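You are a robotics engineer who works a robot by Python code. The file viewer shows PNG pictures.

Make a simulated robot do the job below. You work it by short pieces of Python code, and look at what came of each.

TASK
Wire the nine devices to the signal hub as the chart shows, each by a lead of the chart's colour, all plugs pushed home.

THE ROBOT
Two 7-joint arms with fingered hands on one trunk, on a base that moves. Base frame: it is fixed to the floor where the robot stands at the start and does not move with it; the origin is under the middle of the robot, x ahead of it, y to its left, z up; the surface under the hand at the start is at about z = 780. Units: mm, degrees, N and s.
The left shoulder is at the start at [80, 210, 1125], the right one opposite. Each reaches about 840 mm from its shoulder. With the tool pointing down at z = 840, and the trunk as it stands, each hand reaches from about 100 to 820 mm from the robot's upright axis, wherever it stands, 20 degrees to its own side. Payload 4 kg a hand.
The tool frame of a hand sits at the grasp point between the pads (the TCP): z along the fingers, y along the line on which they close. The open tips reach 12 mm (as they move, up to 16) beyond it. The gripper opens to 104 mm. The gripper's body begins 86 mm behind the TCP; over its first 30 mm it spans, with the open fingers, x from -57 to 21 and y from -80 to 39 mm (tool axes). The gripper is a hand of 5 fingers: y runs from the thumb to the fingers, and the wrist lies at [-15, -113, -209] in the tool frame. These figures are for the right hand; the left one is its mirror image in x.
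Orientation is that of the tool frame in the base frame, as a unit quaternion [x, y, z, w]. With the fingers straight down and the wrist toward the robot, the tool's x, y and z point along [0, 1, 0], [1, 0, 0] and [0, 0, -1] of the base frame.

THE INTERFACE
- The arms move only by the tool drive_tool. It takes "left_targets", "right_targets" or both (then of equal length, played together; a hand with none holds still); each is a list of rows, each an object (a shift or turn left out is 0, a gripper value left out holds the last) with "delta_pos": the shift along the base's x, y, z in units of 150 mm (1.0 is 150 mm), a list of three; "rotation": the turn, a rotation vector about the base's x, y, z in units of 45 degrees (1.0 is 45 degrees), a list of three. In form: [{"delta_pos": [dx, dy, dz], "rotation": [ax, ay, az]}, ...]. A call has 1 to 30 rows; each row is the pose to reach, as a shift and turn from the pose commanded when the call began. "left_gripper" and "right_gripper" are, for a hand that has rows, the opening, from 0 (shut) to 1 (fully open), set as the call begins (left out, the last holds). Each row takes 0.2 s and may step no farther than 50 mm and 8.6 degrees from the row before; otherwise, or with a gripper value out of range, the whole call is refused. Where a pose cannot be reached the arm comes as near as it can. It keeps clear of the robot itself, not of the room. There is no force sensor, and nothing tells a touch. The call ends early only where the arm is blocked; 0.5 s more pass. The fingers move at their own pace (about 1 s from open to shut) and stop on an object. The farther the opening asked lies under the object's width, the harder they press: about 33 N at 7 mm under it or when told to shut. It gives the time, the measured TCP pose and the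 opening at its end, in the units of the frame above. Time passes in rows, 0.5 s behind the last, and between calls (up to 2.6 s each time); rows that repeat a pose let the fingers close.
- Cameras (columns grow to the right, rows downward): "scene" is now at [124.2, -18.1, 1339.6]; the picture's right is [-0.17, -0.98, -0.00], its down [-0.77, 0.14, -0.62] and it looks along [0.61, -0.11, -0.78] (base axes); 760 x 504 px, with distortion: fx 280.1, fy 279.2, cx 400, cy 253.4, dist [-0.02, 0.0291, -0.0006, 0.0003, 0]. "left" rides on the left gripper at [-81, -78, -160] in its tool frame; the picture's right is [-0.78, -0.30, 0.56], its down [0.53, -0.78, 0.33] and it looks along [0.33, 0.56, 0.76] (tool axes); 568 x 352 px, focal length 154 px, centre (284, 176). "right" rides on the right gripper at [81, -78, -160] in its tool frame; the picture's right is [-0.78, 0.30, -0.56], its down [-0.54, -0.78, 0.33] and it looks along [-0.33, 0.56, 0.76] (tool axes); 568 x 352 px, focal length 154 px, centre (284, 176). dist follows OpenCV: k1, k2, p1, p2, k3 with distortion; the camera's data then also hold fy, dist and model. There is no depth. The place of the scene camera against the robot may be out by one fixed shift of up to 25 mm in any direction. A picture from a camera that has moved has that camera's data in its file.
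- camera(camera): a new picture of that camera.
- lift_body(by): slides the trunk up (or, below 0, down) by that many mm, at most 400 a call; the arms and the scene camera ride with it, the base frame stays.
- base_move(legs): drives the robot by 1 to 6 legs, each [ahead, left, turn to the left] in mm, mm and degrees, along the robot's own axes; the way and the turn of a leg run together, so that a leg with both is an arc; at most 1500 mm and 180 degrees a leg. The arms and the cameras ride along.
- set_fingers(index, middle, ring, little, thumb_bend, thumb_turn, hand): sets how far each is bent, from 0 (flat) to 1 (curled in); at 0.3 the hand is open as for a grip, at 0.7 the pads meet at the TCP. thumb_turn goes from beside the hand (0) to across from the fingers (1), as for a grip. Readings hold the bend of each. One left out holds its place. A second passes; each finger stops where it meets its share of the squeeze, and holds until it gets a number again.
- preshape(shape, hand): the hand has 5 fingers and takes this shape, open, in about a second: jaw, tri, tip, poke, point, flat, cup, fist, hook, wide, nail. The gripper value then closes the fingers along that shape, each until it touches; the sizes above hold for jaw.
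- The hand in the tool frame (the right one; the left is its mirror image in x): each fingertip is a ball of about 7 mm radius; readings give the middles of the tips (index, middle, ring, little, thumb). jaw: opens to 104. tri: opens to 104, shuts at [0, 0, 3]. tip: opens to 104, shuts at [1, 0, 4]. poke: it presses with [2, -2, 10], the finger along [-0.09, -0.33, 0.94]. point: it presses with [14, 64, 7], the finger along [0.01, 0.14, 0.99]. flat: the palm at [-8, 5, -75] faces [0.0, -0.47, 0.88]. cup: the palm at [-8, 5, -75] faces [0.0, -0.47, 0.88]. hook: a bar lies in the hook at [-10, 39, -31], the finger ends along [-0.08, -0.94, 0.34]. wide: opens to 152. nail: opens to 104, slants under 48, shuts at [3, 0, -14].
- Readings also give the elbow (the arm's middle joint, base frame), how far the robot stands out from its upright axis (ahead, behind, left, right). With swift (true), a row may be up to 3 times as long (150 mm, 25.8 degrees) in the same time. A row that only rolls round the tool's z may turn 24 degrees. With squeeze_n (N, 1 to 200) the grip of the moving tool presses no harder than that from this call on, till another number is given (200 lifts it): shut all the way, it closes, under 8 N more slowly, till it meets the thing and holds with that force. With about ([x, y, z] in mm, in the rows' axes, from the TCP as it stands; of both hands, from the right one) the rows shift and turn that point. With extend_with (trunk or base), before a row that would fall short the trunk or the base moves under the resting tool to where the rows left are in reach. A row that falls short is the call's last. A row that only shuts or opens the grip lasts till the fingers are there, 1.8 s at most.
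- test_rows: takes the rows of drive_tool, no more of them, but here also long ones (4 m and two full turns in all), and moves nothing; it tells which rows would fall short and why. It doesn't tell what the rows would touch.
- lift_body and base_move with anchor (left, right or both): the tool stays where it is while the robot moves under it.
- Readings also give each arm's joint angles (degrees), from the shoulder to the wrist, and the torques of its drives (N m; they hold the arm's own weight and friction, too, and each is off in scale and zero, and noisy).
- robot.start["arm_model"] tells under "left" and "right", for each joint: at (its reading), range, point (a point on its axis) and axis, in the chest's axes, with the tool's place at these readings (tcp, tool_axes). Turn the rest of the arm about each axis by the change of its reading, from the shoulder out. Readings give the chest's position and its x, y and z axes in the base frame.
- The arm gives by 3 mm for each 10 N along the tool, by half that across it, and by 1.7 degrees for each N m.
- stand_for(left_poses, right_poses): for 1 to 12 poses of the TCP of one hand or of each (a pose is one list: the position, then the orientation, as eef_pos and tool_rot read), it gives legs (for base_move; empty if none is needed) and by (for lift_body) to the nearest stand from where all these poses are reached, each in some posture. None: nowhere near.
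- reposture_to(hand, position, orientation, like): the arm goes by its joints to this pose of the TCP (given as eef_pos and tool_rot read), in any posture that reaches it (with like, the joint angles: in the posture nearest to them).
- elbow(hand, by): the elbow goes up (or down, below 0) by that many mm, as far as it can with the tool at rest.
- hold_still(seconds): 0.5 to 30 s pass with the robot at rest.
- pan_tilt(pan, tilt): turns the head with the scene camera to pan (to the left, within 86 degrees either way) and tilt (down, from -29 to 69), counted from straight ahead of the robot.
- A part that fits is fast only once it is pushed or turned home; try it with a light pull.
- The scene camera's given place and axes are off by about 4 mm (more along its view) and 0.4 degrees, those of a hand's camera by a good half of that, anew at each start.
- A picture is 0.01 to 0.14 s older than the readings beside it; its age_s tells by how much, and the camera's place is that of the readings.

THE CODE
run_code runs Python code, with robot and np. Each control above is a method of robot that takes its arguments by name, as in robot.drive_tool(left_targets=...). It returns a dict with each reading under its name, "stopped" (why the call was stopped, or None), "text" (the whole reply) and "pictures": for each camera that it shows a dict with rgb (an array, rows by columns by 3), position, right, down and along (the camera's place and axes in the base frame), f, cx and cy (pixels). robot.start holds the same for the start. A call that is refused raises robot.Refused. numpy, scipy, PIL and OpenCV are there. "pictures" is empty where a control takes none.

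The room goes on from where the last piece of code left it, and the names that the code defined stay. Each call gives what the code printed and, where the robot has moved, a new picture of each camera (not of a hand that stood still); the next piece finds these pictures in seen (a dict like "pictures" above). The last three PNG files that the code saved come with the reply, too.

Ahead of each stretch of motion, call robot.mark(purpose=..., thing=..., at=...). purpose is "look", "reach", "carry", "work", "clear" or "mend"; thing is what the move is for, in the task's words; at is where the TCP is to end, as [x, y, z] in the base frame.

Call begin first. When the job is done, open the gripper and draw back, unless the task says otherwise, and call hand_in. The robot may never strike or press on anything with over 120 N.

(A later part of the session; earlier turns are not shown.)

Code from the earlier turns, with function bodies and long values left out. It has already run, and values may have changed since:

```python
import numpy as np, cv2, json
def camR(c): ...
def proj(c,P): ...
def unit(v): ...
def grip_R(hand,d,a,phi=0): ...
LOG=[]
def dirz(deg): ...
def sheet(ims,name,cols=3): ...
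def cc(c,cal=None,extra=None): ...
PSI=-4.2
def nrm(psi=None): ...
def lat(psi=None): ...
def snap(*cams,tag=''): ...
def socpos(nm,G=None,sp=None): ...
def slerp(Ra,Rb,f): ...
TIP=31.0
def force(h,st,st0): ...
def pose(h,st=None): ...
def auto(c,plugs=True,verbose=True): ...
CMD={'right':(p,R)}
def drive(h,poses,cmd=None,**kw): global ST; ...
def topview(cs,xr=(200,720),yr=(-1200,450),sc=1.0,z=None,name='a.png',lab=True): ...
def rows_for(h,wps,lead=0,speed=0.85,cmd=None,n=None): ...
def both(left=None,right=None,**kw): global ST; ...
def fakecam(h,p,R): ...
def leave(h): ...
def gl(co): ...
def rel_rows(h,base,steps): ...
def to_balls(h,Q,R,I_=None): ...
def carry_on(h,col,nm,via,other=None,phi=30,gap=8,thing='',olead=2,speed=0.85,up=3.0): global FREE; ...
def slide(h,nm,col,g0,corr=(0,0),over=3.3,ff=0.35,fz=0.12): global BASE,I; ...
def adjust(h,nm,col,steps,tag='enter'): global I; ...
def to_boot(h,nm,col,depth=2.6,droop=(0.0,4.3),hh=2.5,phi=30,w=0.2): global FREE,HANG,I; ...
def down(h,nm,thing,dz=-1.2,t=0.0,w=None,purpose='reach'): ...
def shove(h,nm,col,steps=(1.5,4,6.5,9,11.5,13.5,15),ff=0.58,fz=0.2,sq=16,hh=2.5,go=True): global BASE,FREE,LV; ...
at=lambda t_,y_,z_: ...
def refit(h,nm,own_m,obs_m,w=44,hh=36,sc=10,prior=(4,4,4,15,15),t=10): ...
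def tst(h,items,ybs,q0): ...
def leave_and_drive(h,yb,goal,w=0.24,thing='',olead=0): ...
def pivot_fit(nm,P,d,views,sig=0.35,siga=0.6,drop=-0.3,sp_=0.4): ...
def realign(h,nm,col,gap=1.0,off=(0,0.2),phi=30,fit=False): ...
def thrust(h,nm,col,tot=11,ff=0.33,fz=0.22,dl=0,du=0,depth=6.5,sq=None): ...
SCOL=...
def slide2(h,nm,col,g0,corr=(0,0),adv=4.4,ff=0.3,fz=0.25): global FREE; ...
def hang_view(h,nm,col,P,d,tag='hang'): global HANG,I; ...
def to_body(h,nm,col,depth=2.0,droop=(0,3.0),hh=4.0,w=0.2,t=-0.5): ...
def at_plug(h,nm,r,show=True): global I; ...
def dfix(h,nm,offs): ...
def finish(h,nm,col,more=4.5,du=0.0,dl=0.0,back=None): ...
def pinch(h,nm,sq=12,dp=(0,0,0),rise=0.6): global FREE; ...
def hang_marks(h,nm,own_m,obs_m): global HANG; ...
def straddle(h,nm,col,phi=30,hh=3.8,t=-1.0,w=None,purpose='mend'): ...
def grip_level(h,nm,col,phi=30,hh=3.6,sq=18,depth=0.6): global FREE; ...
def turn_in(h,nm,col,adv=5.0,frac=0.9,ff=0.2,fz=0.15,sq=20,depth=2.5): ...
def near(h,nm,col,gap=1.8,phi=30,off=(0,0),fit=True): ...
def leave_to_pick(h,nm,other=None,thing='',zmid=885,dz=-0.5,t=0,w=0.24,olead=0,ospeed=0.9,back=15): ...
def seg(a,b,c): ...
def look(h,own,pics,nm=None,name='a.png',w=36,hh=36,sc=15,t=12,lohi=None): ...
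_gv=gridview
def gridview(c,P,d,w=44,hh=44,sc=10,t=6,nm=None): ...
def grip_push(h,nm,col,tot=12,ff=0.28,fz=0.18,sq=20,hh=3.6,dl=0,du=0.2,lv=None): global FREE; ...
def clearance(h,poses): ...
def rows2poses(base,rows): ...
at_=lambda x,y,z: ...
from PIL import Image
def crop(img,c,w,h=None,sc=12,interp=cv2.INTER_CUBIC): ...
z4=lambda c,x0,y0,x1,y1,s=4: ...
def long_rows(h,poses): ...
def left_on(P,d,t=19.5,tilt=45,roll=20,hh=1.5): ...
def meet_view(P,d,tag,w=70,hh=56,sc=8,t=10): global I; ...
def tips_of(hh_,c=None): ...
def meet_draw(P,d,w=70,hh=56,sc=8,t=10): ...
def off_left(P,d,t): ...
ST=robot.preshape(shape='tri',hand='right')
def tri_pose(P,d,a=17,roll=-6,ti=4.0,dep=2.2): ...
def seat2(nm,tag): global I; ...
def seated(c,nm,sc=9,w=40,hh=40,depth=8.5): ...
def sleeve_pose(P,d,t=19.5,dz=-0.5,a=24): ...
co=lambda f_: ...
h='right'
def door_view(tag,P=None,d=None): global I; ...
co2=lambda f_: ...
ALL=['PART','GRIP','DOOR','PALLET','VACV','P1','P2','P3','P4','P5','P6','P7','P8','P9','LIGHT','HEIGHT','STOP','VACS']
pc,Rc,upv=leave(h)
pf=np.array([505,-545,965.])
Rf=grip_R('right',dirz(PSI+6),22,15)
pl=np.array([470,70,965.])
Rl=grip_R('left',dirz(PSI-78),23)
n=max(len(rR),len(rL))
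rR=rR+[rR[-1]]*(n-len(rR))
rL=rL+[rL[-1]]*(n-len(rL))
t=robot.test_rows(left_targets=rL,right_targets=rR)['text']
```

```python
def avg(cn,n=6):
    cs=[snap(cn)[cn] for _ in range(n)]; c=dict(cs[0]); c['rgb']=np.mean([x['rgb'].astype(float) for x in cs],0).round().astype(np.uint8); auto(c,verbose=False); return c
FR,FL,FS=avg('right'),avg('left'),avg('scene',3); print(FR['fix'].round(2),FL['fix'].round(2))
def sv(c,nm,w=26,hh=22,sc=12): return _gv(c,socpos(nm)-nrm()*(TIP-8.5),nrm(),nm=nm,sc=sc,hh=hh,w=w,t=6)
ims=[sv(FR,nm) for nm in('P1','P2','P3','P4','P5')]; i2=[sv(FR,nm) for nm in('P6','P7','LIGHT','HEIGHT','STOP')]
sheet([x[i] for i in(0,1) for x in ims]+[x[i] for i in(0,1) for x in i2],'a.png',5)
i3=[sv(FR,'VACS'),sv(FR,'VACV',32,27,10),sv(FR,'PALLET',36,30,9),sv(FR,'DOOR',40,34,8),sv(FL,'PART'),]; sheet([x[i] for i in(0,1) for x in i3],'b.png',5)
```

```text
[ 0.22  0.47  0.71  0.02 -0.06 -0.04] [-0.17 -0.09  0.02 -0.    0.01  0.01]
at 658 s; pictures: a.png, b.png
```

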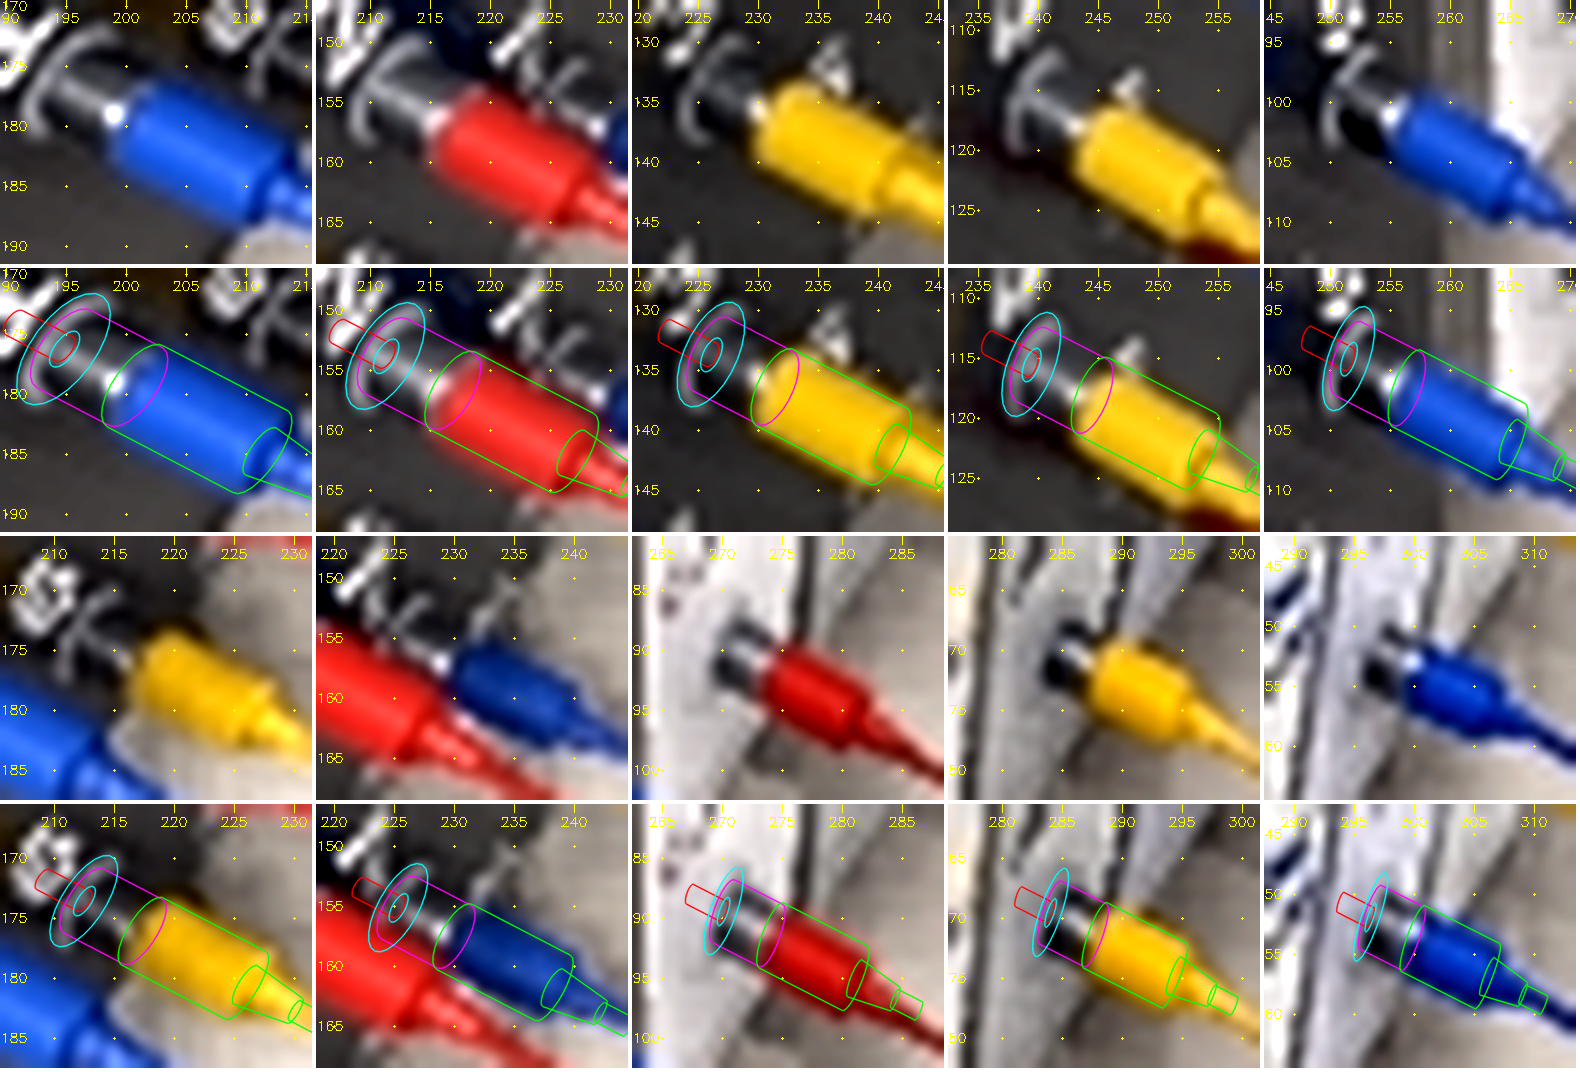

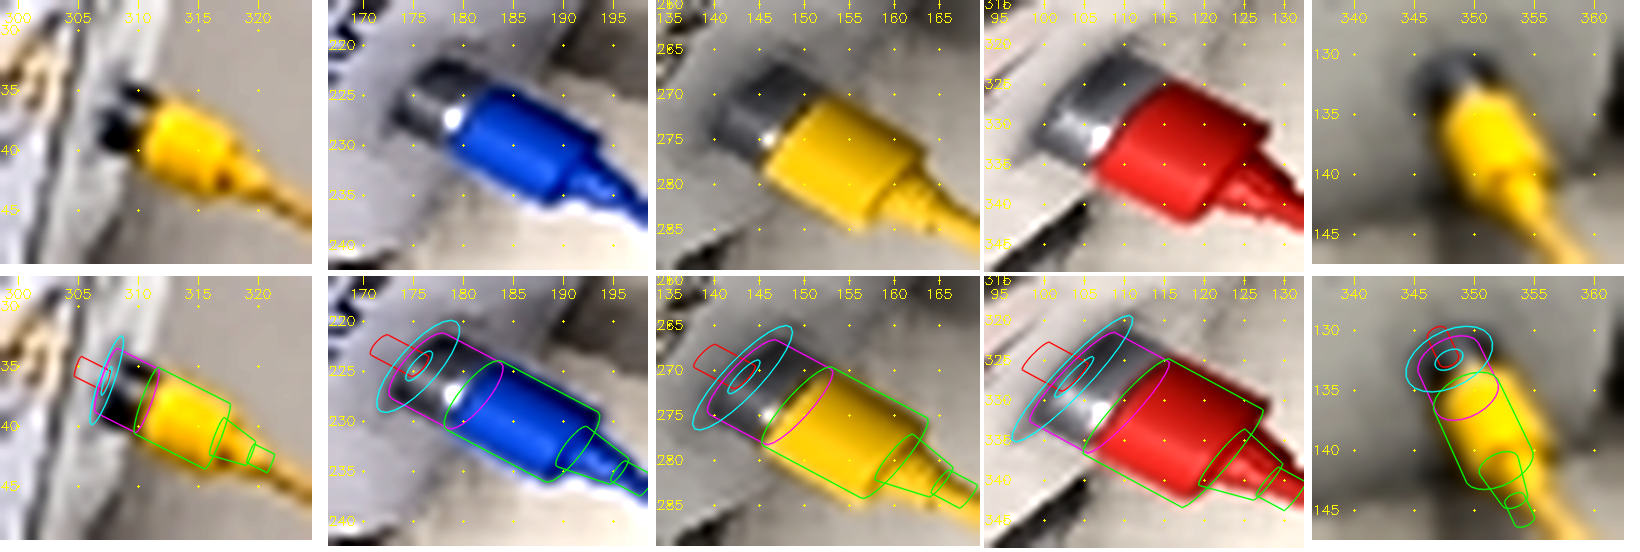

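```python
from scipy.ndimage import map_coordinates as mc_
def colr_(rgb,col):
    r,g,b=[rgb[...,i].astype(float) for i in range(3)]
    return {'y':(r+g)/2-b,'r':r-(g+b)/2,'b':b-(r+g)/2}[col]
def depth_of(c,nm):
    k=cc(c); S_=socpos(nm); n=nrm(); vd=k['position']-(S_-n*15); perp_=vd-n*(vd@n); e1=unit(perp_); e2=np.cross(n,e1)
    if (vd@n)/np.linalg.norm(vd)>0.25: return None
    u=proj(k,[S_-n*12,S_-n*13,S_-n*35,S_]); sc=np.linalg.norm(u[1]-u[0]); H,W=c['rgb'].shape[:2]
    if ((S_-k['position'])@camR(k)[2])<30 or u.min()<4 or u[:,0].max()>W-5 or u[:,1].max()>H-5 or sc<0.4: return None
    ts=np.arange(4,26,0.1); ch=colr_(c['rgb'],SCOL[nm]); pr=0
    for a in np.radians([-22,-11,0,11,22]):
        X=S_-np.outer(ts,n)+7*(e1*np.cos(a)+e2*np.sin(a)); uv=proj(k,X); pr=pr+mc_(ch,[uv[:,1],uv[:,0]],order=3,mode='nearest')/5
    lo,hi=np.median(pr[(ts>5)&(ts<8)]),np.median(pr[(ts>16.5)&(ts<20)])
    if hi-lo<35 or lo>0.35*hi or pr[ts>16.5].min()<0.6*hi: return None
    i=np.where(pr<(lo+hi)/2)[0].max(); return 8.5-(ts[i]+0.05-12.0),sc
first={}
for c in LOG:
    for w_ in('home ','push ','pull ','seat '):
        if c['tag'].startswith(w_): first[c['tag'].split()[-1]]=c['id']
print(first)
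res={n:[] for n in ALL}
for c in LOG+[FR,FL]:
    if c['cam']=='scene' or 'fix' not in c: continue
    for n in ALL:
        if c['id']>first.get(n,230)+1:
            try: r=depth_of(c,n)
            except Exception as e: r=None
            if r: res[n].append((c['id'],c['cam'][0],r[0],r[1]))
for n in ALL:
    o=[]
    for cam in 'lr':
        a=np.array([(x[2],x[3]) for x in res[n] if x[1]==cam]).reshape(-1,2)
        o.append('%s n=%3d med %.2f iqr %.2f sc %.2f'%(cam,len(a),np.median(a[:,0]),np.subtract(*np.percentile(a[:,0],[75,25])),np.median(a[:,1])) if len(a) else cam+' -')
    print(n.ljust(7),*o,'| final',[None if r is None else round(r[0],1) for r in(depth_of(FR,n),depth_of(FL,n))],sep='  ')
```

```text
{'GRIP': 42, 'P7': 65, 'LIGHT': 80, 'P6': 137, 'P2': 200, 'P1': 221, 'P8': 248, 'P9': 299, 'P4': 331, 'VACS': 351, 'STOP': 369, 'HEIGHT': 390, 'P5': 417, 'P3': 434, 'VACV': 457, 'PALLET': 516, '4L': 526, 'PART': 574, 'DOOR': 611}
PART     l n= 12 med 7.45 iqr 0.22 sc 0.50  r -  | final  [None, None]
GRIP     l n= 92 med 7.25 iqr 0.30 sc 0.47  r n= 31 med 7.55 iqr 0.35 sc 0.73  | final  [None, None]
DOOR     l -  r n=  2 med 7.55 iqr 0.00 sc 0.64  | final  [np.float64(7.6), None]
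PALLET   l n=  7 med 8.05 iqr 0.05 sc 0.46  r n= 34 med 7.85 iqr 0.40 sc 0.60  | final  [np.float64(7.3), None]
VACV     l n= 17 med 8.05 iqr 0.30 sc 0.44  r n= 59 med 7.85 iqr 0.60 sc 0.60  | final  [np.float64(7.2), np.float64(7.9)]
P1       l n= 67 med 7.15 iqr 0.35 sc 0.53  r n= 54 med 7.55 iqr 0.77 sc 0.77  | final  [np.float64(6.4), None]
P2       l n= 76 med 6.95 iqr 0.50 sc 0.59  r n= 86 med 7.25 iqr 1.00 sc 0.78  | final  [np.float64(6.2), None]
P3       l n=  9 med 7.75 iqr 0.20 sc 0.41  r n= 33 med 7.65 iqr 0.70 sc 0.56  | final  [np.float64(7.1), None]
P4       l n= 23 med 7.45 iqr 0.60 sc 0.59  r n= 30 med 7.65 iqr 0.30 sc 0.77  | final  [np.float64(6.2), None]
P5       l n=  1 med 5.75 iqr 0.00 sc 0.44  r n= 16 med 7.15 iqr 0.85 sc 0.51  | final  [np.float64(6.8), None]
P6       l n= 95 med 6.65 iqr 0.35 sc 0.53  r n=132 med 6.95 iqr 0.80 sc 0.61  | final  [np.float64(6.3), None]
P7       l n= 97 med 6.95 iqr 0.70 sc 0.63  r n=162 med 7.05 iqr 0.60 sc 0.56  | final  [np.float64(6.1), None]
P8       l n= 57 med 7.55 iqr 0.40 sc 0.57  r n= 68 med 7.65 iqr 0.50 sc 0.63  | final  [None, None]
P9       l n= 19 med 6.95 iqr 0.45 sc 0.61  r n= 43 med 7.55 iqr 0.65 sc 0.53  | final  [None, None]
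LIGHT    l n= 38 med 7.15 iqr 0.30 sc 0.72  r n= 65 med 7.55 iqr 0.50 sc 0.63  | final  [None, None]
HEIGHT   l n=  1 med 8.05 iqr 0.00 sc 0.81  r n= 20 med 8.05 iqr 0.42 sc 0.59  | final  [None, None]
STOP     l n= 11 med 7.95 iqr 0.10 sc 0.93  r n= 20 med 8.15 iqr 0.62 sc 0.57  | final  [None, None]
VACS     l n=  8 med 7.20 iqr 0.42 sc 0.83  r n= 26 med 7.25 iqr 0.95 sc 0.53  | final  [None, None]
at 658 s; pictures: none, as the robot has not moved
```

```python
def best(nm,k_=2):
    out=[]
    for id_,cam,dep,sc in res[nm]:
        c=LOG[id_]; k=cc(c); vd=unit(k['position']-socpos(nm)); out.append((abs(vd@nrm())-0.35*sc,id_,dep,round(float(vd@nrm()),2),round(sc,2)))
    out.sort(); sel=[]
    for o in out:
        if all(abs(o[1]-s[1])>12 for s in sel): sel.append(o)
        if len(sel)==k_: break
    return sel
for name,group in(('a.png',('P1','P2','P6')),('b.png',('P7','P4','P5')),('c.png',('P3','P9','VACS'))):
    ims=[]
    for nm in group:
        for s in best(nm):
            print(nm,s[1:],LOG[s[1]]['tag']); w=int(38*s[4]); ims.append(_gv(LOG[s[1]],socpos(nm)-nrm()*(TIP-8.5),nrm(),nm=nm,sc=max(4,int(round(270/w))),hh=w,w=w,t=10))
    sheet([x[i] for i in(0,1) for x in ims],name,len(ims))
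```

```text
P1 (431, np.float64(7.250000000000032), 0.0, np.float64(1.05)) push P3
P1 (454, np.float64(7.250000000000032), -0.0, np.float64(0.96)) push VACV
P2 (237, np.float64(7.550000000000031), -0.04, np.float64(1.16)) enter P8
P2 (296, np.float64(7.350000000000032), -0.05, np.float64(1.17)) push P9
P6 (265, np.float64(7.150000000000032), -0.03, np.float64(0.84)) near P9
P6 (431, np.float64(6.5500000000000345), 0.0, np.float64(0.74)) push P3
P7 (271, np.float64(7.250000000000032), -0.17, np.float64(1.62)) at 2L
P7 (108, np.float64(7.9500000000000295), -0.02, np.float64(0.84)) push P6
P4 (410, np.float64(7.550000000000031), -0.0, np.float64(0.83)) push P5
P4 (454, np.float64(6.5500000000000345), -0.0, np.float64(0.8)) push VACV
P5 (431, np.float64(7.250000000000032), 0.0, np.float64(0.66)) push P3
P5 (519, np.float64(8.750000000000027), -0.38, np.float64(0.54)) base -50
P3 (454, np.float64(7.250000000000032), -0.0, np.float64(0.84)) push VACV
P3 (488, np.float64(8.450000000000028), -0.3, np.float64(1.68)) over 3L
P9 (456, np.float64(5.350000000000039), -0.01, np.float64(0.61)) home VACV
P9 (387, np.float64(6.950000000000033), -0.03, np.float64(0.61)) push HEIGHT
VACS (366, np.float64(7.550000000000031), 0.0, np.float64(0.85)) push STOP
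VACS (410, np.float64(8.250000000000028), -0.0, np.float64(0.57)) push P5
at 658 s; pictures: a.png, b.png, c.png
```

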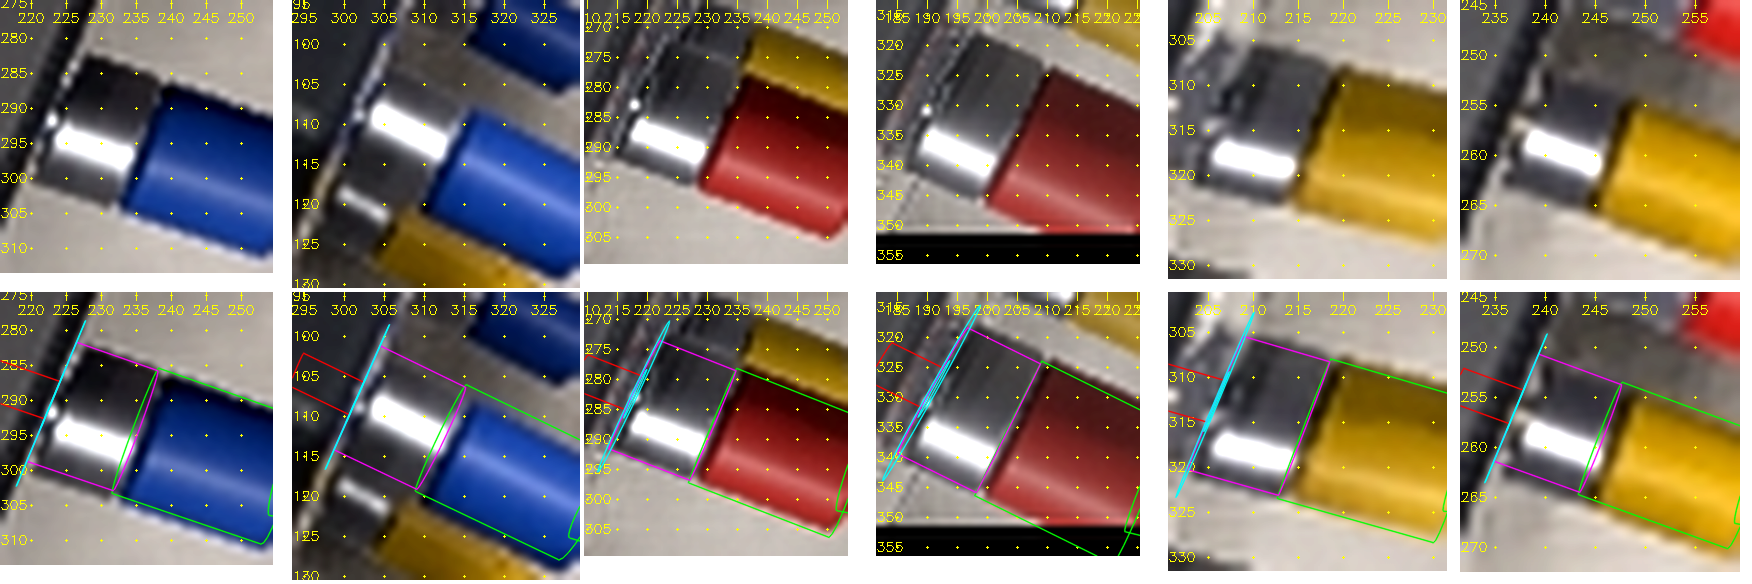

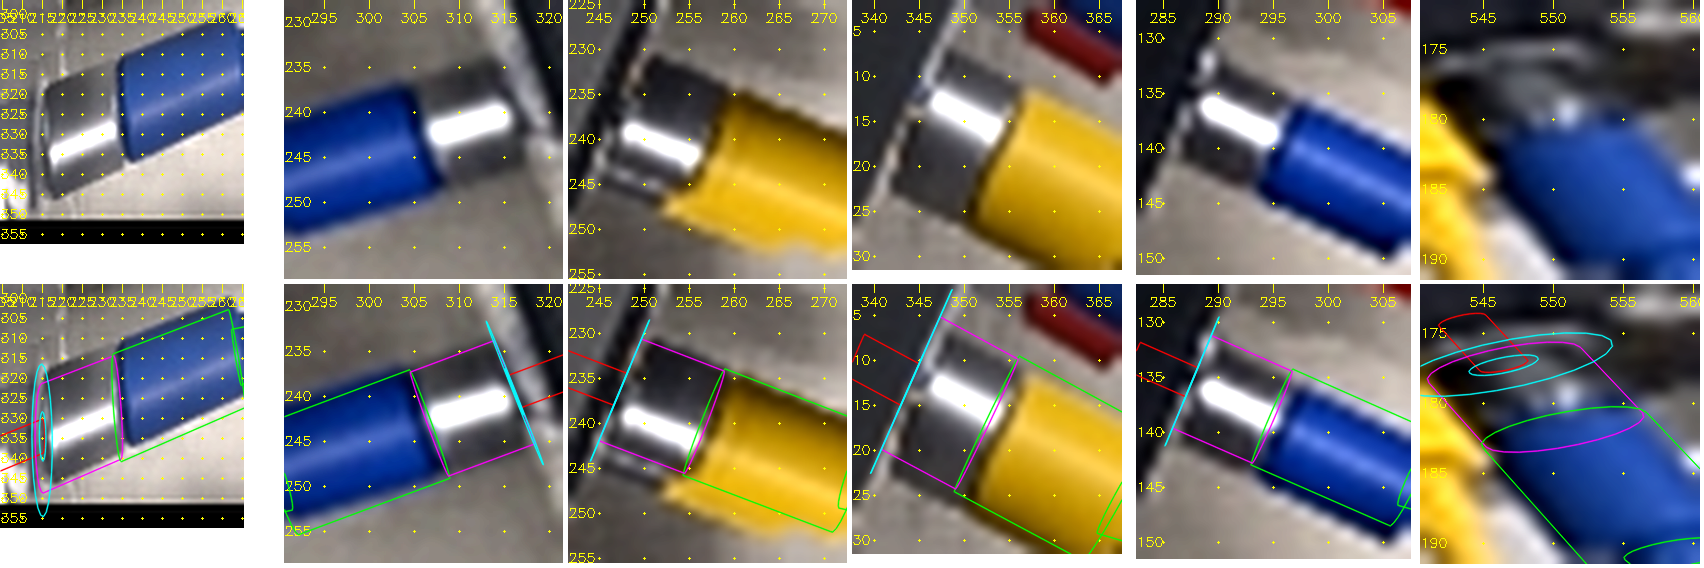

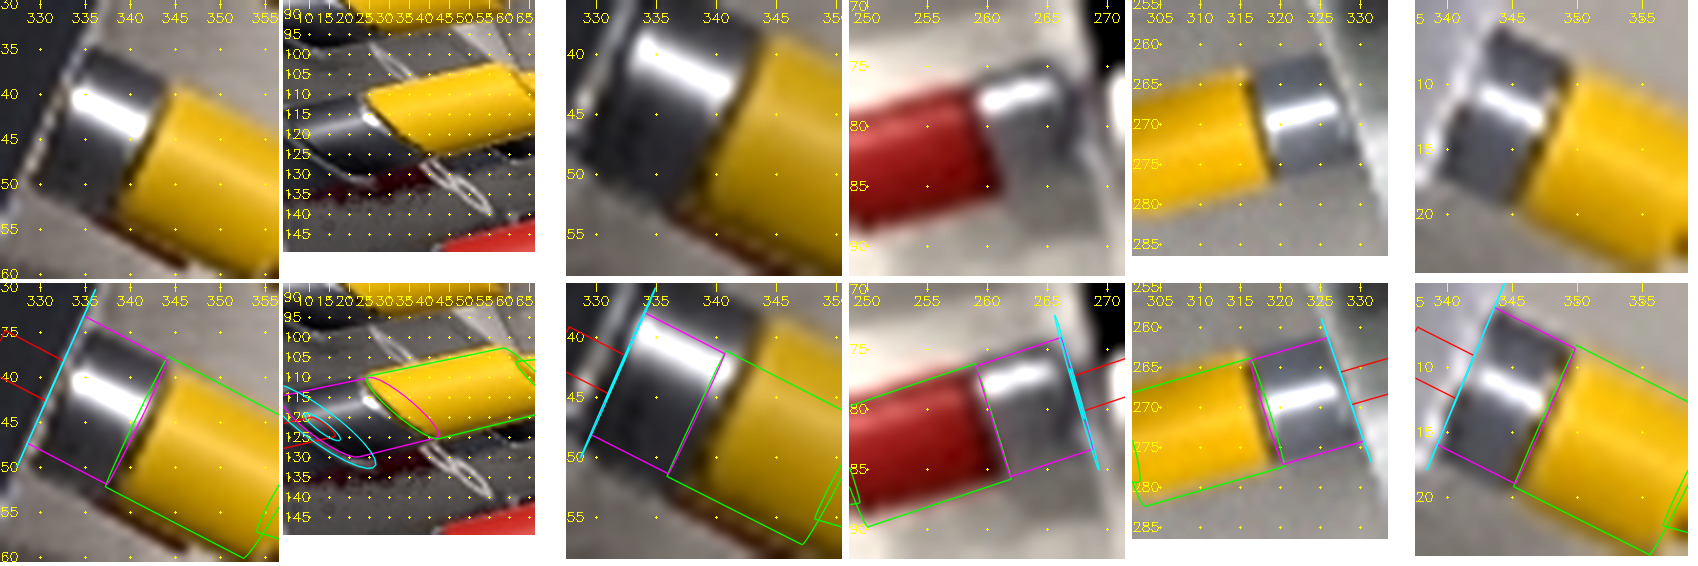

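```python
def slope_of(c,nm):
    k=cc(c); S_=socpos(nm); n=nrm(); P=S_-n*22.5; vd=unit(k['position']-P); H,W=c['rgb'].shape[:2]
    if ((S_-k['position'])@camR(k)[2])<30 or vd@n>0.15 or vd@n<-0.72: return None
    e2=unit(np.cross(n,vd)); u=proj(k,[P,P+e2,S_,P-n*25]); sc=np.linalg.norm(u[1]-u[0])
    if u.min()<12 or u[:,0].max()>W-13 or u[:,1].max()>H-13 or sc<0.42: return None
    ch=c.setdefault('_ch',{}).get(SCOL[nm]); 
    if ch is None: ch=c['_ch'][SCOL[nm]]=colr_(c['rgb'],SCOL[nm]).astype(np.float32)
    ss=np.arange(-13,13.01,0.2); cen=[]; ts=(6.5,4.5,2.5,0.5,-1.5,-3.5,-5.5,-7.5,-15,-17,-19)
    for t_ in ts:
        uv=proj(k,P+n*t_+np.outer(ss,e2)); pr=mc_(ch,[uv[:,1],uv[:,0]],order=1); hi=np.percentile(pr,88); lo=min(pr[:6].mean(),pr[-6:].mean()); 
        if hi-lo<30 or max(pr[:6].mean(),pr[-6:].mean())>lo+0.25*(hi-lo): cen.append(np.nan); continue
        m=pr>lo+0.4*(hi-lo); i=np.where(m)[0]; wd=ss[i[-1]]-ss[i[0]]
        cen.append((ss[i[-1]]+ss[i[0]])/2 if ((t_>-10 and 11.5<wd<16.5) or (t_<-10 and 3.5<wd<10)) else np.nan)
    cen=np.array(cen); ts=np.array(ts); ok=~np.isnan(cen)
    if ok[:4].sum()<3 or ok[4:8].sum()<2 or ok[8:].sum()<2: return None
    a,b=np.polyfit(ts[ok],cen[ok],1)
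    if np.std(cen[ok]-a*ts[ok]-b)>0.45: return None
    return np.degrees(a),e2@lat(),e2[2],sc
SL={n:[] for n in ALL}
for c in LOG+[FR,FL,FS]:
    if 'fix' not in c: continue
    for n in ALL:
        if c['id']>first.get(n,230)+1:
            r=slope_of(c,n)
            if r: SL[n].append((c['id'],)+r)
    c.pop('_ch',None)
def solve(rows):
    a=np.array(rows).reshape(-1,5)
    if len(a)<3: return 'n=%d %s'%(len(a),np.round(a[:,1:4],2).tolist())
    M=a[:,2:4]; w=np.minimum(a[:,4],1.0); x=np.zeros(2)
    for _ in range(8):
        r=a[:,1]-M@x; ww=w/np.sqrt(1+(r/1.0)**2); x=np.linalg.lstsq(np.r_[M*ww[:,None],np.eye(2)*0.05],np.r_[a[:,1]*ww,0,0],rcond=None)[0]
    return 'n=%3d yaw %5.1f nose-up %5.1f  rms %.1f  (side views %d)'%(len(a),x[0],x[1],np.median(abs(a[:,1]-M@x))*1.5,(abs(M[:,1])>0.45).sum())
for n in ALL:
    print(n.ljust(7),solve([r for r in SL[n] if not(n=='P4' and r[0]>524)]))
print('P4 late',solve([r for r in SL['P4'] if r[0]>524]))
```

```text
PART    n= 12 yaw   3.1 nose-up   0.2  rms 0.1  (side views 1)
GRIP    n=122 yaw  -0.2 nose-up   1.3  rms 0.7  (side views 77)
DOOR    n=2 [[0.7, -0.72, 0.7], [0.65, -0.72, 0.7]]
PALLET  n= 44 yaw  -0.8 nose-up  -0.2  rms 0.5  (side views 40)
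VACV    n= 68 yaw   0.6 nose-up   1.3  rms 0.5  (side views 56)
P1      n= 83 yaw   0.4 nose-up   2.6  rms 0.3  (side views 32)
P2      n= 87 yaw  -1.1 nose-up   3.6  rms 0.5  (side views 31)
P3      n= 17 yaw  -0.9 nose-up  -0.4  rms 0.4  (side views 17)
P4      n= 34 yaw  -0.1 nose-up   0.8  rms 0.4  (side views 27)
P5      n= 25 yaw  -1.0 nose-up   2.3  rms 0.5  (side views 25)
P6      n=140 yaw  -0.5 nose-up   2.5  rms 0.7  (side views 90)
P7      n=184 yaw  -0.8 nose-up   5.4  rms 0.9  (side views 107)
P8      n= 71 yaw  -0.2 nose-up   1.5  rms 0.5  (side views 40)
P9      n= 27 yaw  -3.6 nose-up  -0.7  rms 0.3  (side views 27)
LIGHT   n=120 yaw  -1.9 nose-up   1.6  rms 0.5  (side views 89)
HEIGHT  n= 36 yaw   2.1 nose-up   2.5  rms 0.4  (side views 36)
STOP    n= 50 yaw  -0.3 nose-up  -0.8  rms 0.3  (side views 31)
VACS    n= 48 yaw  -2.3 nose-up  -1.1  rms 0.6  (side views 33)
P4 late n=2 [[4.41, -0.61, 0.79], [4.59, -0.61, 0.8]]
at 658 s; pictures: none, as the robot has not moved
```

```python
for nm,(a,b) in dict(GRIP=(30,44),P7=(54,68),LIGHT=(72,82),P6=(108,142),P2=(186,204),P1=(212,224),P5=(406,420),P4=(322,334),VACS=(342,353),P9=(292,301),P8=(240,250)).items():
    print('==',nm); ref=None
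    for c in LOG[a:b]:
        if c['cam']=='scene' or not c['tag'].endswith(nm): continue
        st=c['st']; hh=min(('left','right'),key=lambda x:np.linalg.norm(np.array(st[x+'_eef_pos'])-socpos(nm)))
        if c['cam']!=hh: continue
        if ref is None or c['tag'].startswith(('hang','near','pre')): ref=st
        try: dep=depth_of(c,nm) if 'fix' in c else None
        except Exception: dep=None
        print('  ',c['id'],c['tag'],'t',st['t'],'F',np.round(force(hh,st,ref)[0],1),'tcp along',round(float((np.array(st[hh+'_eef_pos'])-socpos(nm))@nrm()),1),'w',st[hh+'_width'],'depth',None if dep is None else round(dep[0],1)); c.pop('_ch',None)
```

```text
== GRIP
   31 mend GRIP t 23.8 F [0. 0. 0.] tcp along -30.6 w 0.1 depth None
   34 mend GRIP t 26.0 F [ 1.1  0.1 -1.2] tcp along -29.8 w 24.8 depth None
   36 push GRIP t 28.9 F [12.5  1.7  2.1] tcp along -26.7 w 8.2 depth None
   38 push GRIP t 29.9 F [15.2  4.1  3.8] tcp along -22.2 w 8.1 depth 9.1
   40 pull GRIP t 30.8 F [-3.   2.1  4.3] tcp along -25.3 w 8.1 depth None
== P7
   54 pre P7 t 50.0 F [0. 0. 0.] tcp along -37.6 w 8.3 depth None
   57 push P7 t 51.9 F [11.  -4.2  0.6] tcp along -27.2 w 7.3 depth None
   59 hang P7 t 54.5 F [0. 0. 0.] tcp along -30.8 w 23.8 depth None
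   62 push P7 t 57.5 F [10.1 -2.4  3.5] tcp along -22.4 w 8.2 depth 8.7
   64 pull P7 t 58.3 F [-4.4 -0.2  1.2] tcp along -26.9 w 8.3 depth 8.3
== LIGHT
   73 enter LIGHT t 70.4 F [0. 0. 0.] tcp along -32.5 w 8.7 depth None
   75 hang LIGHT t 73.1 F [0. 0. 0.] tcp along -30.9 w 24.8 depth None
   77 push LIGHT t 75.5 F [12.5 -0.2  4.7] tcp along -22.9 w 9.1 depth 7.8
   79 pull LIGHT t 76.5 F [-2.6  0.5  2. ] tcp along -26.0 w 9.1 depth 8.2
== P6
   108 push P6 t 115.4 F [0. 0. 0.] tcp along -19.2 w 10.3 depth None
   110 behind P6 t 117.9 F [-13.    5.9  -3.5] tcp along -52.8 w 22.7 depth None
   112 home P6 t 120.5 F [-11.7   3.   -4.6] tcp along -39.2 w 0.0 depth None
   114 hang P6 t 122.2 F [0. 0. 0.] tcp along -31.6 w 25.9 depth None
   116 level P6 t 124.0 F [ 3.6 -1.1  3.8] tcp along -31.2 w 9.8 depth None
   118 push P6 t 125.4 F [7.1 2.5 8.4] tcp along -20.5 w 8.4 depth 4.6
   120 behind P6 t 128.5 F [ 0.9 -0.4 -1.7] tcp along -52.7 w 23.3 depth None
   122 fork P6 t 130.6 F [ 6.5 -1.2  1.6] tcp along -48.8 w 0.0 depth None
   124 fork P6 t 132.0 F [16.  -2.6  7.8] tcp along -44.4 w 0.0 depth None
   126 behind P6 t 133.9 F [ 0.3 -0.3 -0.9] tcp along -50.3 w 15.6 depth 4.4
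   128 push P6 t 136.8 F [15.2 -3.2  2.1] tcp along -41.0 w 0.9 depth None
   130 push P6 t 137.8 F [16.4 -6.8  4.5] tcp along -40.6 w 0.2 depth None
   132 ease P6 t 138.7 F [ 6.3 -2.8  1.5] tcp along -42.6 w 0.2 depth 5.1
   134 push P6 t 139.9 F [11.9 -3.3  2.3] tcp along -37.9 w 0.2 depth 8.3
   136 pull P6 t 140.9 F [-0.7 -1.7 -1.2] tcp along -45.7 w 0.2 depth 7.5
== P2
   187 hang P2 t 196.1 F [0. 0. 0.] tcp along -32.0 w 22.5 depth None
   189 push P2 t 198.2 F [11.3 -0.3  5.2] tcp along -23.6 w 7.5 depth None
   191 push P2 t 199.4 F [ 6.1 -1.7  6.4] tcp along -22.6 w 7.6 depth 6.0
   193 push P2 t 200.5 F [11.3 -2.4  7.3] tcp along -18.8 w 7.7 depth 7.3
   195 pull P2 t 201.5 F [-1.7  3.8  7.5] tcp along -24.4 w 7.8 depth 8.1
   197 free P2 t 202.6 F [ 0.4 -0.1 -0.5] tcp along -28.7 w 25.7 depth 7.1
   199 push P2 t 205.4 F [28.4 -4.9  5.2] tcp along -40.4 w 10.7 depth 7.3
== P1
   212 enter P1 t 222.7 F [0. 0. 0.] tcp along -32.4 w 8.8 depth None
   214 hang P1 t 224.6 F [0. 0. 0.] tcp along -47.7 w 20.9 depth None
   216 push P1 t 227.6 F [15.  -4.   4.7] tcp along -40.2 w 0.7 depth None
   218 push P1 t 228.7 F [10.  -1.6  4.5] tcp along -38.3 w 0.8 depth 8.1
   220 home P1 t 230.1 F [-0.5  0.3  2.8] tcp along -40.9 w 0.7 depth 8.2
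== P5
   406 enter P5 t 428.2 F [0. 0. 0.] tcp along -25.3 w 8.7 depth None
   408 hang P5 t 430.1 F [0. 0. 0.] tcp along -28.5 w 27.0 depth None
   410 push P5 t 432.0 F [11.7  1.5  1.6] tcp along -20.3 w 9.6 depth None
   412 push P5 t 433.3 F [13.2  1.9  2.4] tcp along -19.7 w 9.7 depth None
   414 push P5 t 434.7 F [11.1  2.7  3.1] tcp along -20.1 w 9.8 depth None
   416 home P5 t 436.2 F [-3.8  3.5  2.9] tcp along -20.9 w 9.4 depth None
== P4
   322 near P4 t 330.3 F [0. 0. 0.] tcp along -34.5 w 8.4 depth None
   324 near P4 t 331.1 F [0. 0. 0.] tcp along -34.6 w 8.4 depth None
   326 push P4 t 332.3 F [ 1.9 -1.1  1.8] tcp along -30.9 w 10.4 depth None
   328 push P4 t 333.8 F [ 6.4 -3.9  5.9] tcp along -23.7 w 8.7 depth 7.7
   330 home P4 t 335.2 F [-5.2  1.   3.4] tcp along -23.2 w 8.5 depth 6.4
   332 cmp P4 t 335.2 F [-5.2  1.   3.4] tcp along -23.2 w 8.5 depth 6.3
== VACS
   342 enter VACS t 349.5 F [0. 0. 0.] tcp along -32.8 w 10.4 depth None
   344 enter VACS t 350.1 F [ 2.8 -0.2 -1.4] tcp along -31.9 w 9.7 depth None
   346 hang VACS t 352.0 F [0. 0. 0.] tcp along -32.6 w 19.9 depth None
   348 push VACS t 354.5 F [8.2 0.3 5.3] tcp along -22.3 w 7.5 depth 7.7
   350 home VACS t 356.0 F [-4.   3.4  4.2] tcp along -25.7 w 7.6 depth 7.9
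== P9
   292 push P9 t 300.9 F [0. 0. 0.] tcp along -26.4 w 10.1 depth None
   294 push P9 t 301.8 F [9.1 2.3 0.7] tcp along -24.1 w 10.2 depth None
   296 push P9 t 303.2 F [8.5 2.7 2.5] tcp along -22.4 w 9.7 depth None
   298 home P9 t 304.6 F [-12.4   1.1   2.2] tcp along -24.7 w 9.8 depth None
== P8
   241 hang P8 t 251.8 F [0. 0. 0.] tcp along -43.1 w 20.2 depth None
   243 push P8 t 255.1 F [18.5  2.   3.2] tcp along -37.7 w 8.9 depth None
   245 push P8 t 256.2 F [12.3  1.1  2.9] tcp along -33.5 w 9.0 depth 8.4
   247 home P8 t 257.7 F [-3.5 -0.1  2.1] tcp along -36.3 w 9.1 depth 8.2
at 658 s; pictures: none, as the robot has not moved
```

```python
ref={n:{r[0]:r[2] for r in res[n]} for n in ALL}
for n in('P1','P2','P6','P7','P4','P5','P8','P9','P3'):
    o=[]
    for a,b in((60,140),(140,230),(230,310),(310,400),(400,460),(460,525),(525,700)):
        d=[v for i,v in ref[n].items() if a<=i<b]; s=[r for r in SL[n] if a<=r[0]<b and abs(r[3])>0.45]
        o.append('%s/%s'%('%.1f(%d)'%(np.median(d),len(d)) if d else '   -   ', '%.1f'%np.median([r[1]/r[3] for r in s]) if s else '-'))
    print(n,*[x.ljust(14) for x in o])
for n in('P1','P6','P7','P4','P5','P8','P9','P3'):
    d=[(i,ref[n][i]-ref['P2'][i]) for i in ref[n] if i in ref['P2']]; d=np.array(d).reshape(-1,2)
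    print(n,'minus P2 (pressed with 28 N):',[round(float(np.median(d[(d[:,0]>=a)&(d[:,0]<b),1])),2) if ((d[:,0]>=a)&(d[:,0]<b)).any() else None for a,b in((200,310),(310,460),(460,700))],len(d))
```

```text
P1    -   /-         -   /0.6    7.2(33)/1.8    7.2(12)/3.5    7.1(32)/1.8    7.6(24)/2.3    7.3(20)/-     
P2    -   /-      6.5(18)/1.4    7.0(44)/6.3    7.1(15)/-      7.2(41)/4.2    7.6(24)/3.9    7.3(20)/-     
P6    -   /-      6.6(65)/2.8    7.1(60)/2.0    6.8(23)/-      6.8(35)/-3.2   6.9(28)/2.9    6.9(16)/1.6   
P7 7.2(54)/-2.3   6.8(52)/4.0    7.4(52)/4.5    7.2(22)/4.2    6.9(41)/4.7    7.2(25)/2.9    7.1(13)/-     
P4    -   /-         -   /-         -   /-      7.2(14)/-0.4   7.8(33)/1.1    7.4(4)/1.1     6.2(2)/5.7    
P5    -   /-         -   /-         -   /-         -   /-      7.6(7)/3.5     5.8(4)/3.2     6.8(6)/3.0    
P8    -   /-         -   /-      7.7(42)/2.6    7.4(27)/0.8    7.5(36)/1.5    7.9(16)/1.4    7.4(4)/-      
P9    -   /-         -   /-      7.6(3)/-6.4    7.2(28)/-4.4   6.8(13)/0.7    7.8(14)/5.6    7.8(4)/-      
P3    -   /-         -   /-         -   /-         -   /-      8.2(8)/0.5     7.8(18)/-0.2   7.7(16)/-     
P1 minus P2 (pressed with 28 N): [0.3, 0.2, 0.1] 116
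P6 minus P2 (pressed with 28 N): [-0.3, -0.3, -0.1] 137
P7 minus P2 (pressed with 28 N): [0.1, 0.0, 0.0] 125
P4 minus P2 (pressed with 28 N): [None, 0.5, 0.5] 40
P5 minus P2 (pressed with 28 N): [None, 0.1, -0.1] 16
P8 minus P2 (pressed with 28 N): [0.6, 0.4, 0.45] 84
P9 minus P2 (pressed with 28 N): [0.4, 0.2, 0.3] 37
P3 minus P2 (pressed with 28 N): [None, 0.6, 0.65] 42
at 658 s; pictures: none, as the robot has not moved
```

```python
cand=[]
for c in LOG[140:]:
    if c['cam']=='scene' or 'fix' not in c: continue
    k=cc(c); S_=socpos('P6'); u=proj(k,[S_,S_-nrm(),S_-nrm()*30]); vd=unit(k['position']-S_)
    if (S_-k['position'])@camR(k)[2]>30 and u.min()>8 and u[:,0].max()<560 and u[:,1].max()<344 and c['id'] in ref['P6']: cand.append((round(float(np.linalg.norm(u[1]-u[0])),2),c['id'],c['cam'][0],c['tag'],round(float(vd@nrm()),2),round(float(ref['P6'][c['id']]),1),{n:round(float(ref[n][c['id']]),1) for n in('P7','P8','P1','P2') if c['id'] in ref[n]}))
cand.sort(reverse=True); sel=[]
for x in cand:
    if all(abs(x[1]-s[1])>3 for s in sel): sel.append(x)
for x in sel[:14]: print(x)
def al(c,nm,L=30,Wd=24,sc=13):
    k=cc(c); S_=socpos(nm); n=nrm(); vd=unit(k['position']-S_); e2=unit(np.cross(n,vd)); e2*=np.sign(e2@lat()); T,Sx=np.meshgrid(np.arange(-5,L-5,1/sc),np.arange(-Wd/2,Wd/2,1/sc))
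    uv=proj(k,(S_-T.ravel()[:,None]*n+Sx.ravel()[:,None]*e2)); im=cv2.remap(c['rgb'],uv[:,0].reshape(T.shape).astype(np.float32),uv[:,1].reshape(T.shape).astype(np.float32),cv2.INTER_LANCZOS4)
    im=(255*(im/255.)**0.7).astype(np.uint8).copy()
    for t_ in(0,12):
        x=int((t_+5)*sc); cv2.line(im,(x,0),(x,22),(0,255,255),1); cv2.line(im,(x,im.shape[0]-22),(x,im.shape[0]),(0,255,255),1)
    cv2.putText(im,'%s %d'%(nm,c['id']),(im.shape[1]-110,18),0,0.55,(0,255,0),1); return im
sheet([al(LOG[x[1]],n) for x in sel[:5] for n in('P6','P7','P1','P2')],'a.png',4)
```

```text
(1.36, 488, 'r', 'over 3L', -0.32, 7.4, {'P7': 7.4, 'P1': 7.6, 'P2': 7.7})
(0.88, 282, 'r', 'near P9', -0.08, 7.4, {'P7': 7.7, 'P8': 8.0})
(0.86, 278, 'r', 'near P9', -0.08, 7.4, {'P7': 7.6, 'P8': 7.7})
(0.86, 269, 'r', '2L fell', -0.03, 7.3, {'P7': 7.6, 'P8': 7.8})
(0.86, 263, 'r', 'near P9', -0.04, 7.3, {'P7': 7.5, 'P8': 7.9})
(0.85, 294, 'r', 'push P9', -0.05, 7.6, {'P7': 7.8, 'P8': 8.0})
(0.85, 290, 'r', 'resume P9', -0.08, 7.5, {'P7': 7.7, 'P8': 7.9})
(0.85, 286, 'r', 'hang P9', -0.08, 7.3, {'P7': 7.6, 'P8': 7.7, 'P2': 7.3})
(0.85, 274, 'r', 'pre P9', -0.08, 7.6, {'P7': 7.8, 'P8': 7.9})
(0.85, 247, 'r', 'home P8', -0.11, 7.4, {'P7': 7.4, 'P2': 7.4})
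(0.85, 241, 'r', 'hang P8', -0.15, 7.2, {'P7': 7.4, 'P2': 7.4})
(0.84, 231, 'r', 'pre P8', -0.15, 7.1, {'P7': 7.4, 'P1': 7.8, 'P2': 7.2})
(0.83, 301, 'r', 'plan', -0.06, 7.3, {'P7': 7.6, 'P8': 7.6, 'P2': 7.5})
(0.83, 237, 'r', 'enter P8', -0.03, 6.9, {'P7': 7.4, 'P2': 7.6})
at 658 s; pictures: a.png
```

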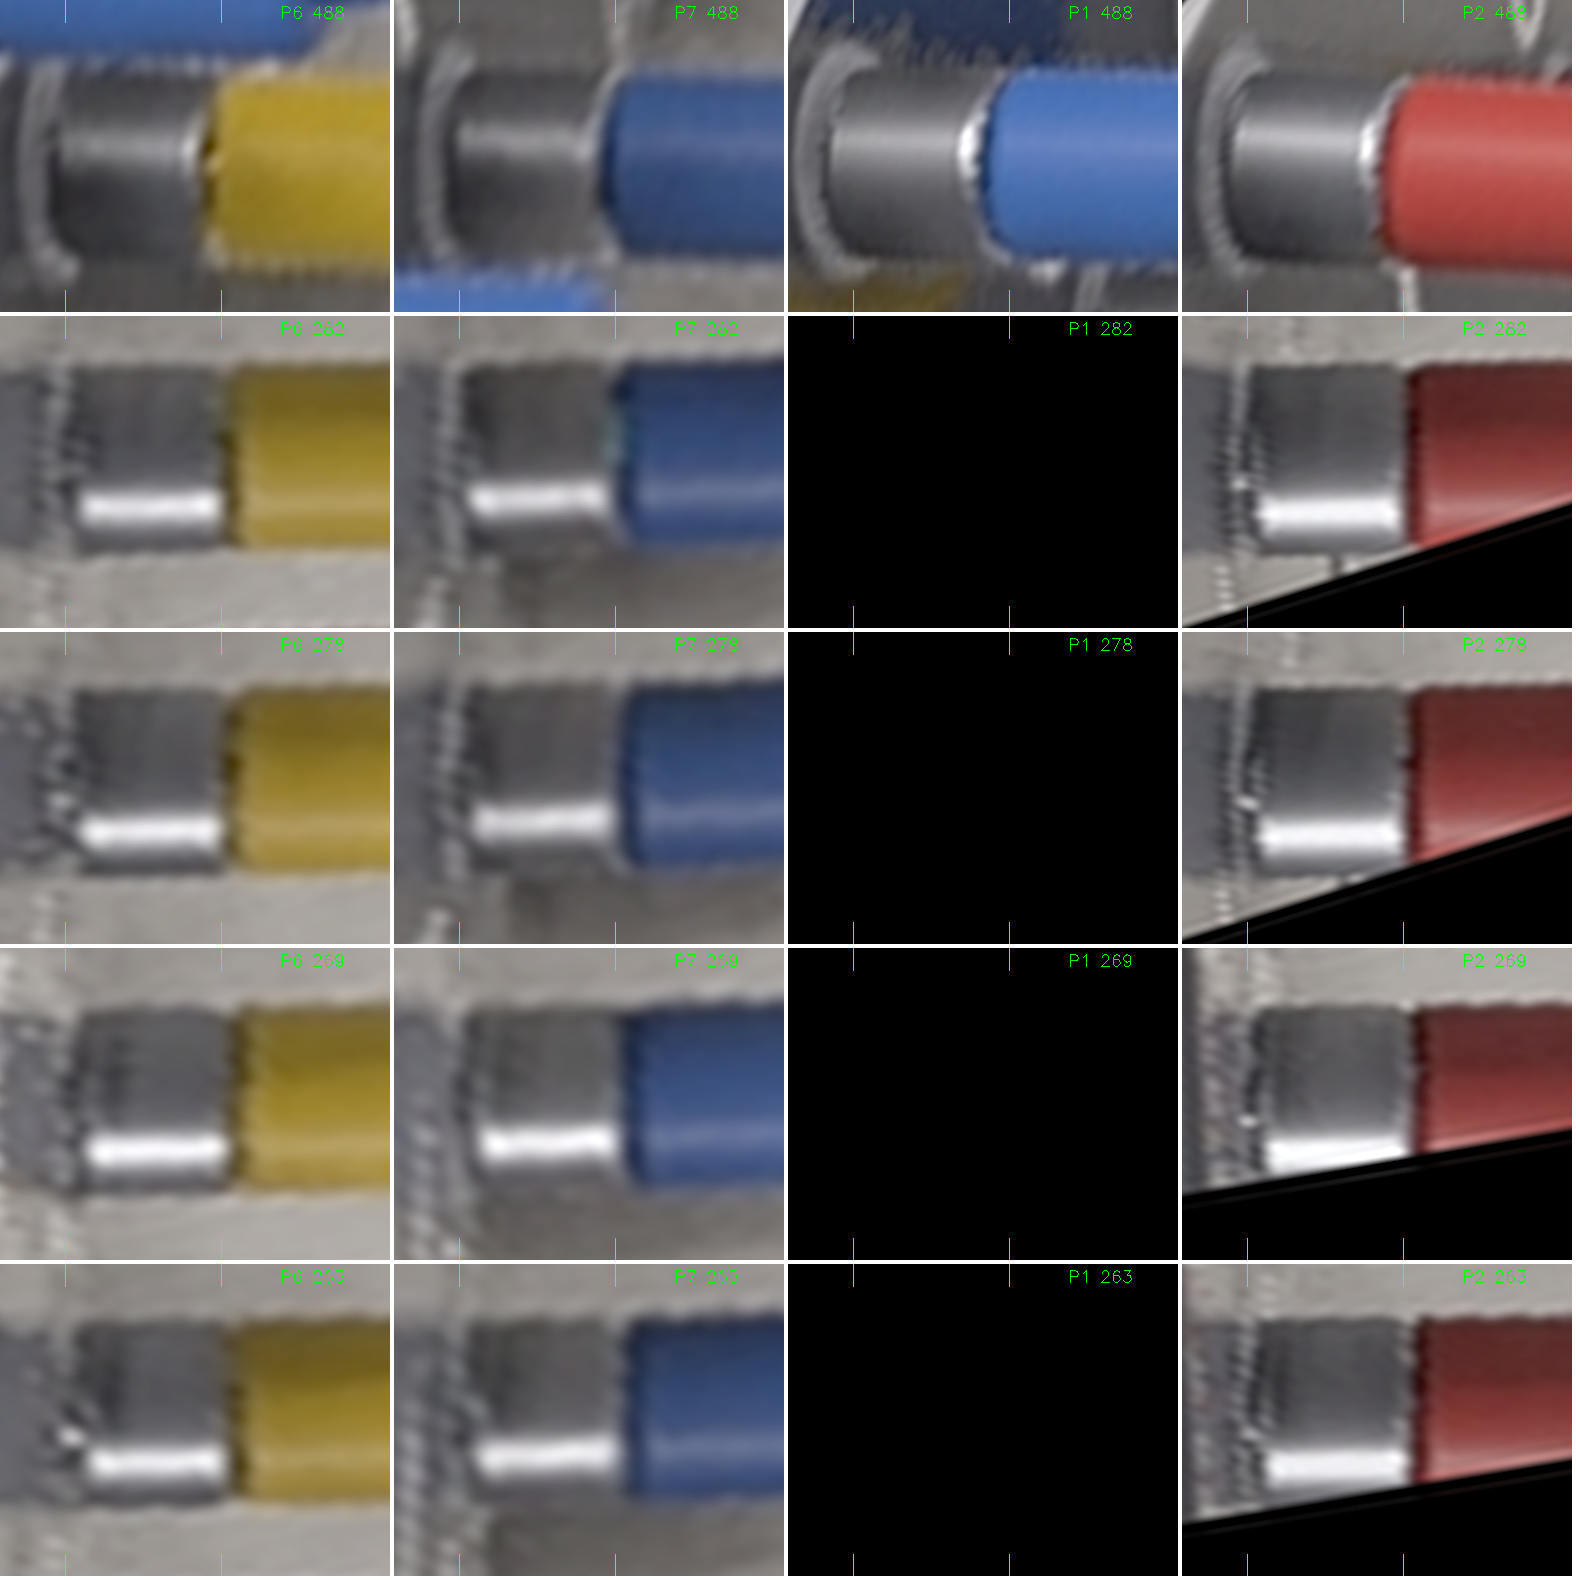

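```python
c0=[c for c in LOG if c['cam']=='scene'][0]; c1=[c for c in LOG if c['cam']=='scene' and c['tag']=='fallen 4L'][-1]; c2=[c for c in LOG if c['cam']=='scene' and c['tag']=='base -50'][-1]
topview([c0,c2,FS],xr=(280,780),yr=(-250,750),sc=1.0); print(c0['id'],c0['st'].get('t'),ST['left_eef_pos'],ST['right_eef_pos'],ST['left_width'],ST['right_width'])
Image.fromarray(FL['rgb']).resize((1136,704),Image.BICUBIC).save('b.png')
```

```text
0 0.0 [471.9, 69.9, 965.5] [508.3, -545.9, 968.2] 43.0 42.9
at 658 s; pictures: a.png, b.png
```

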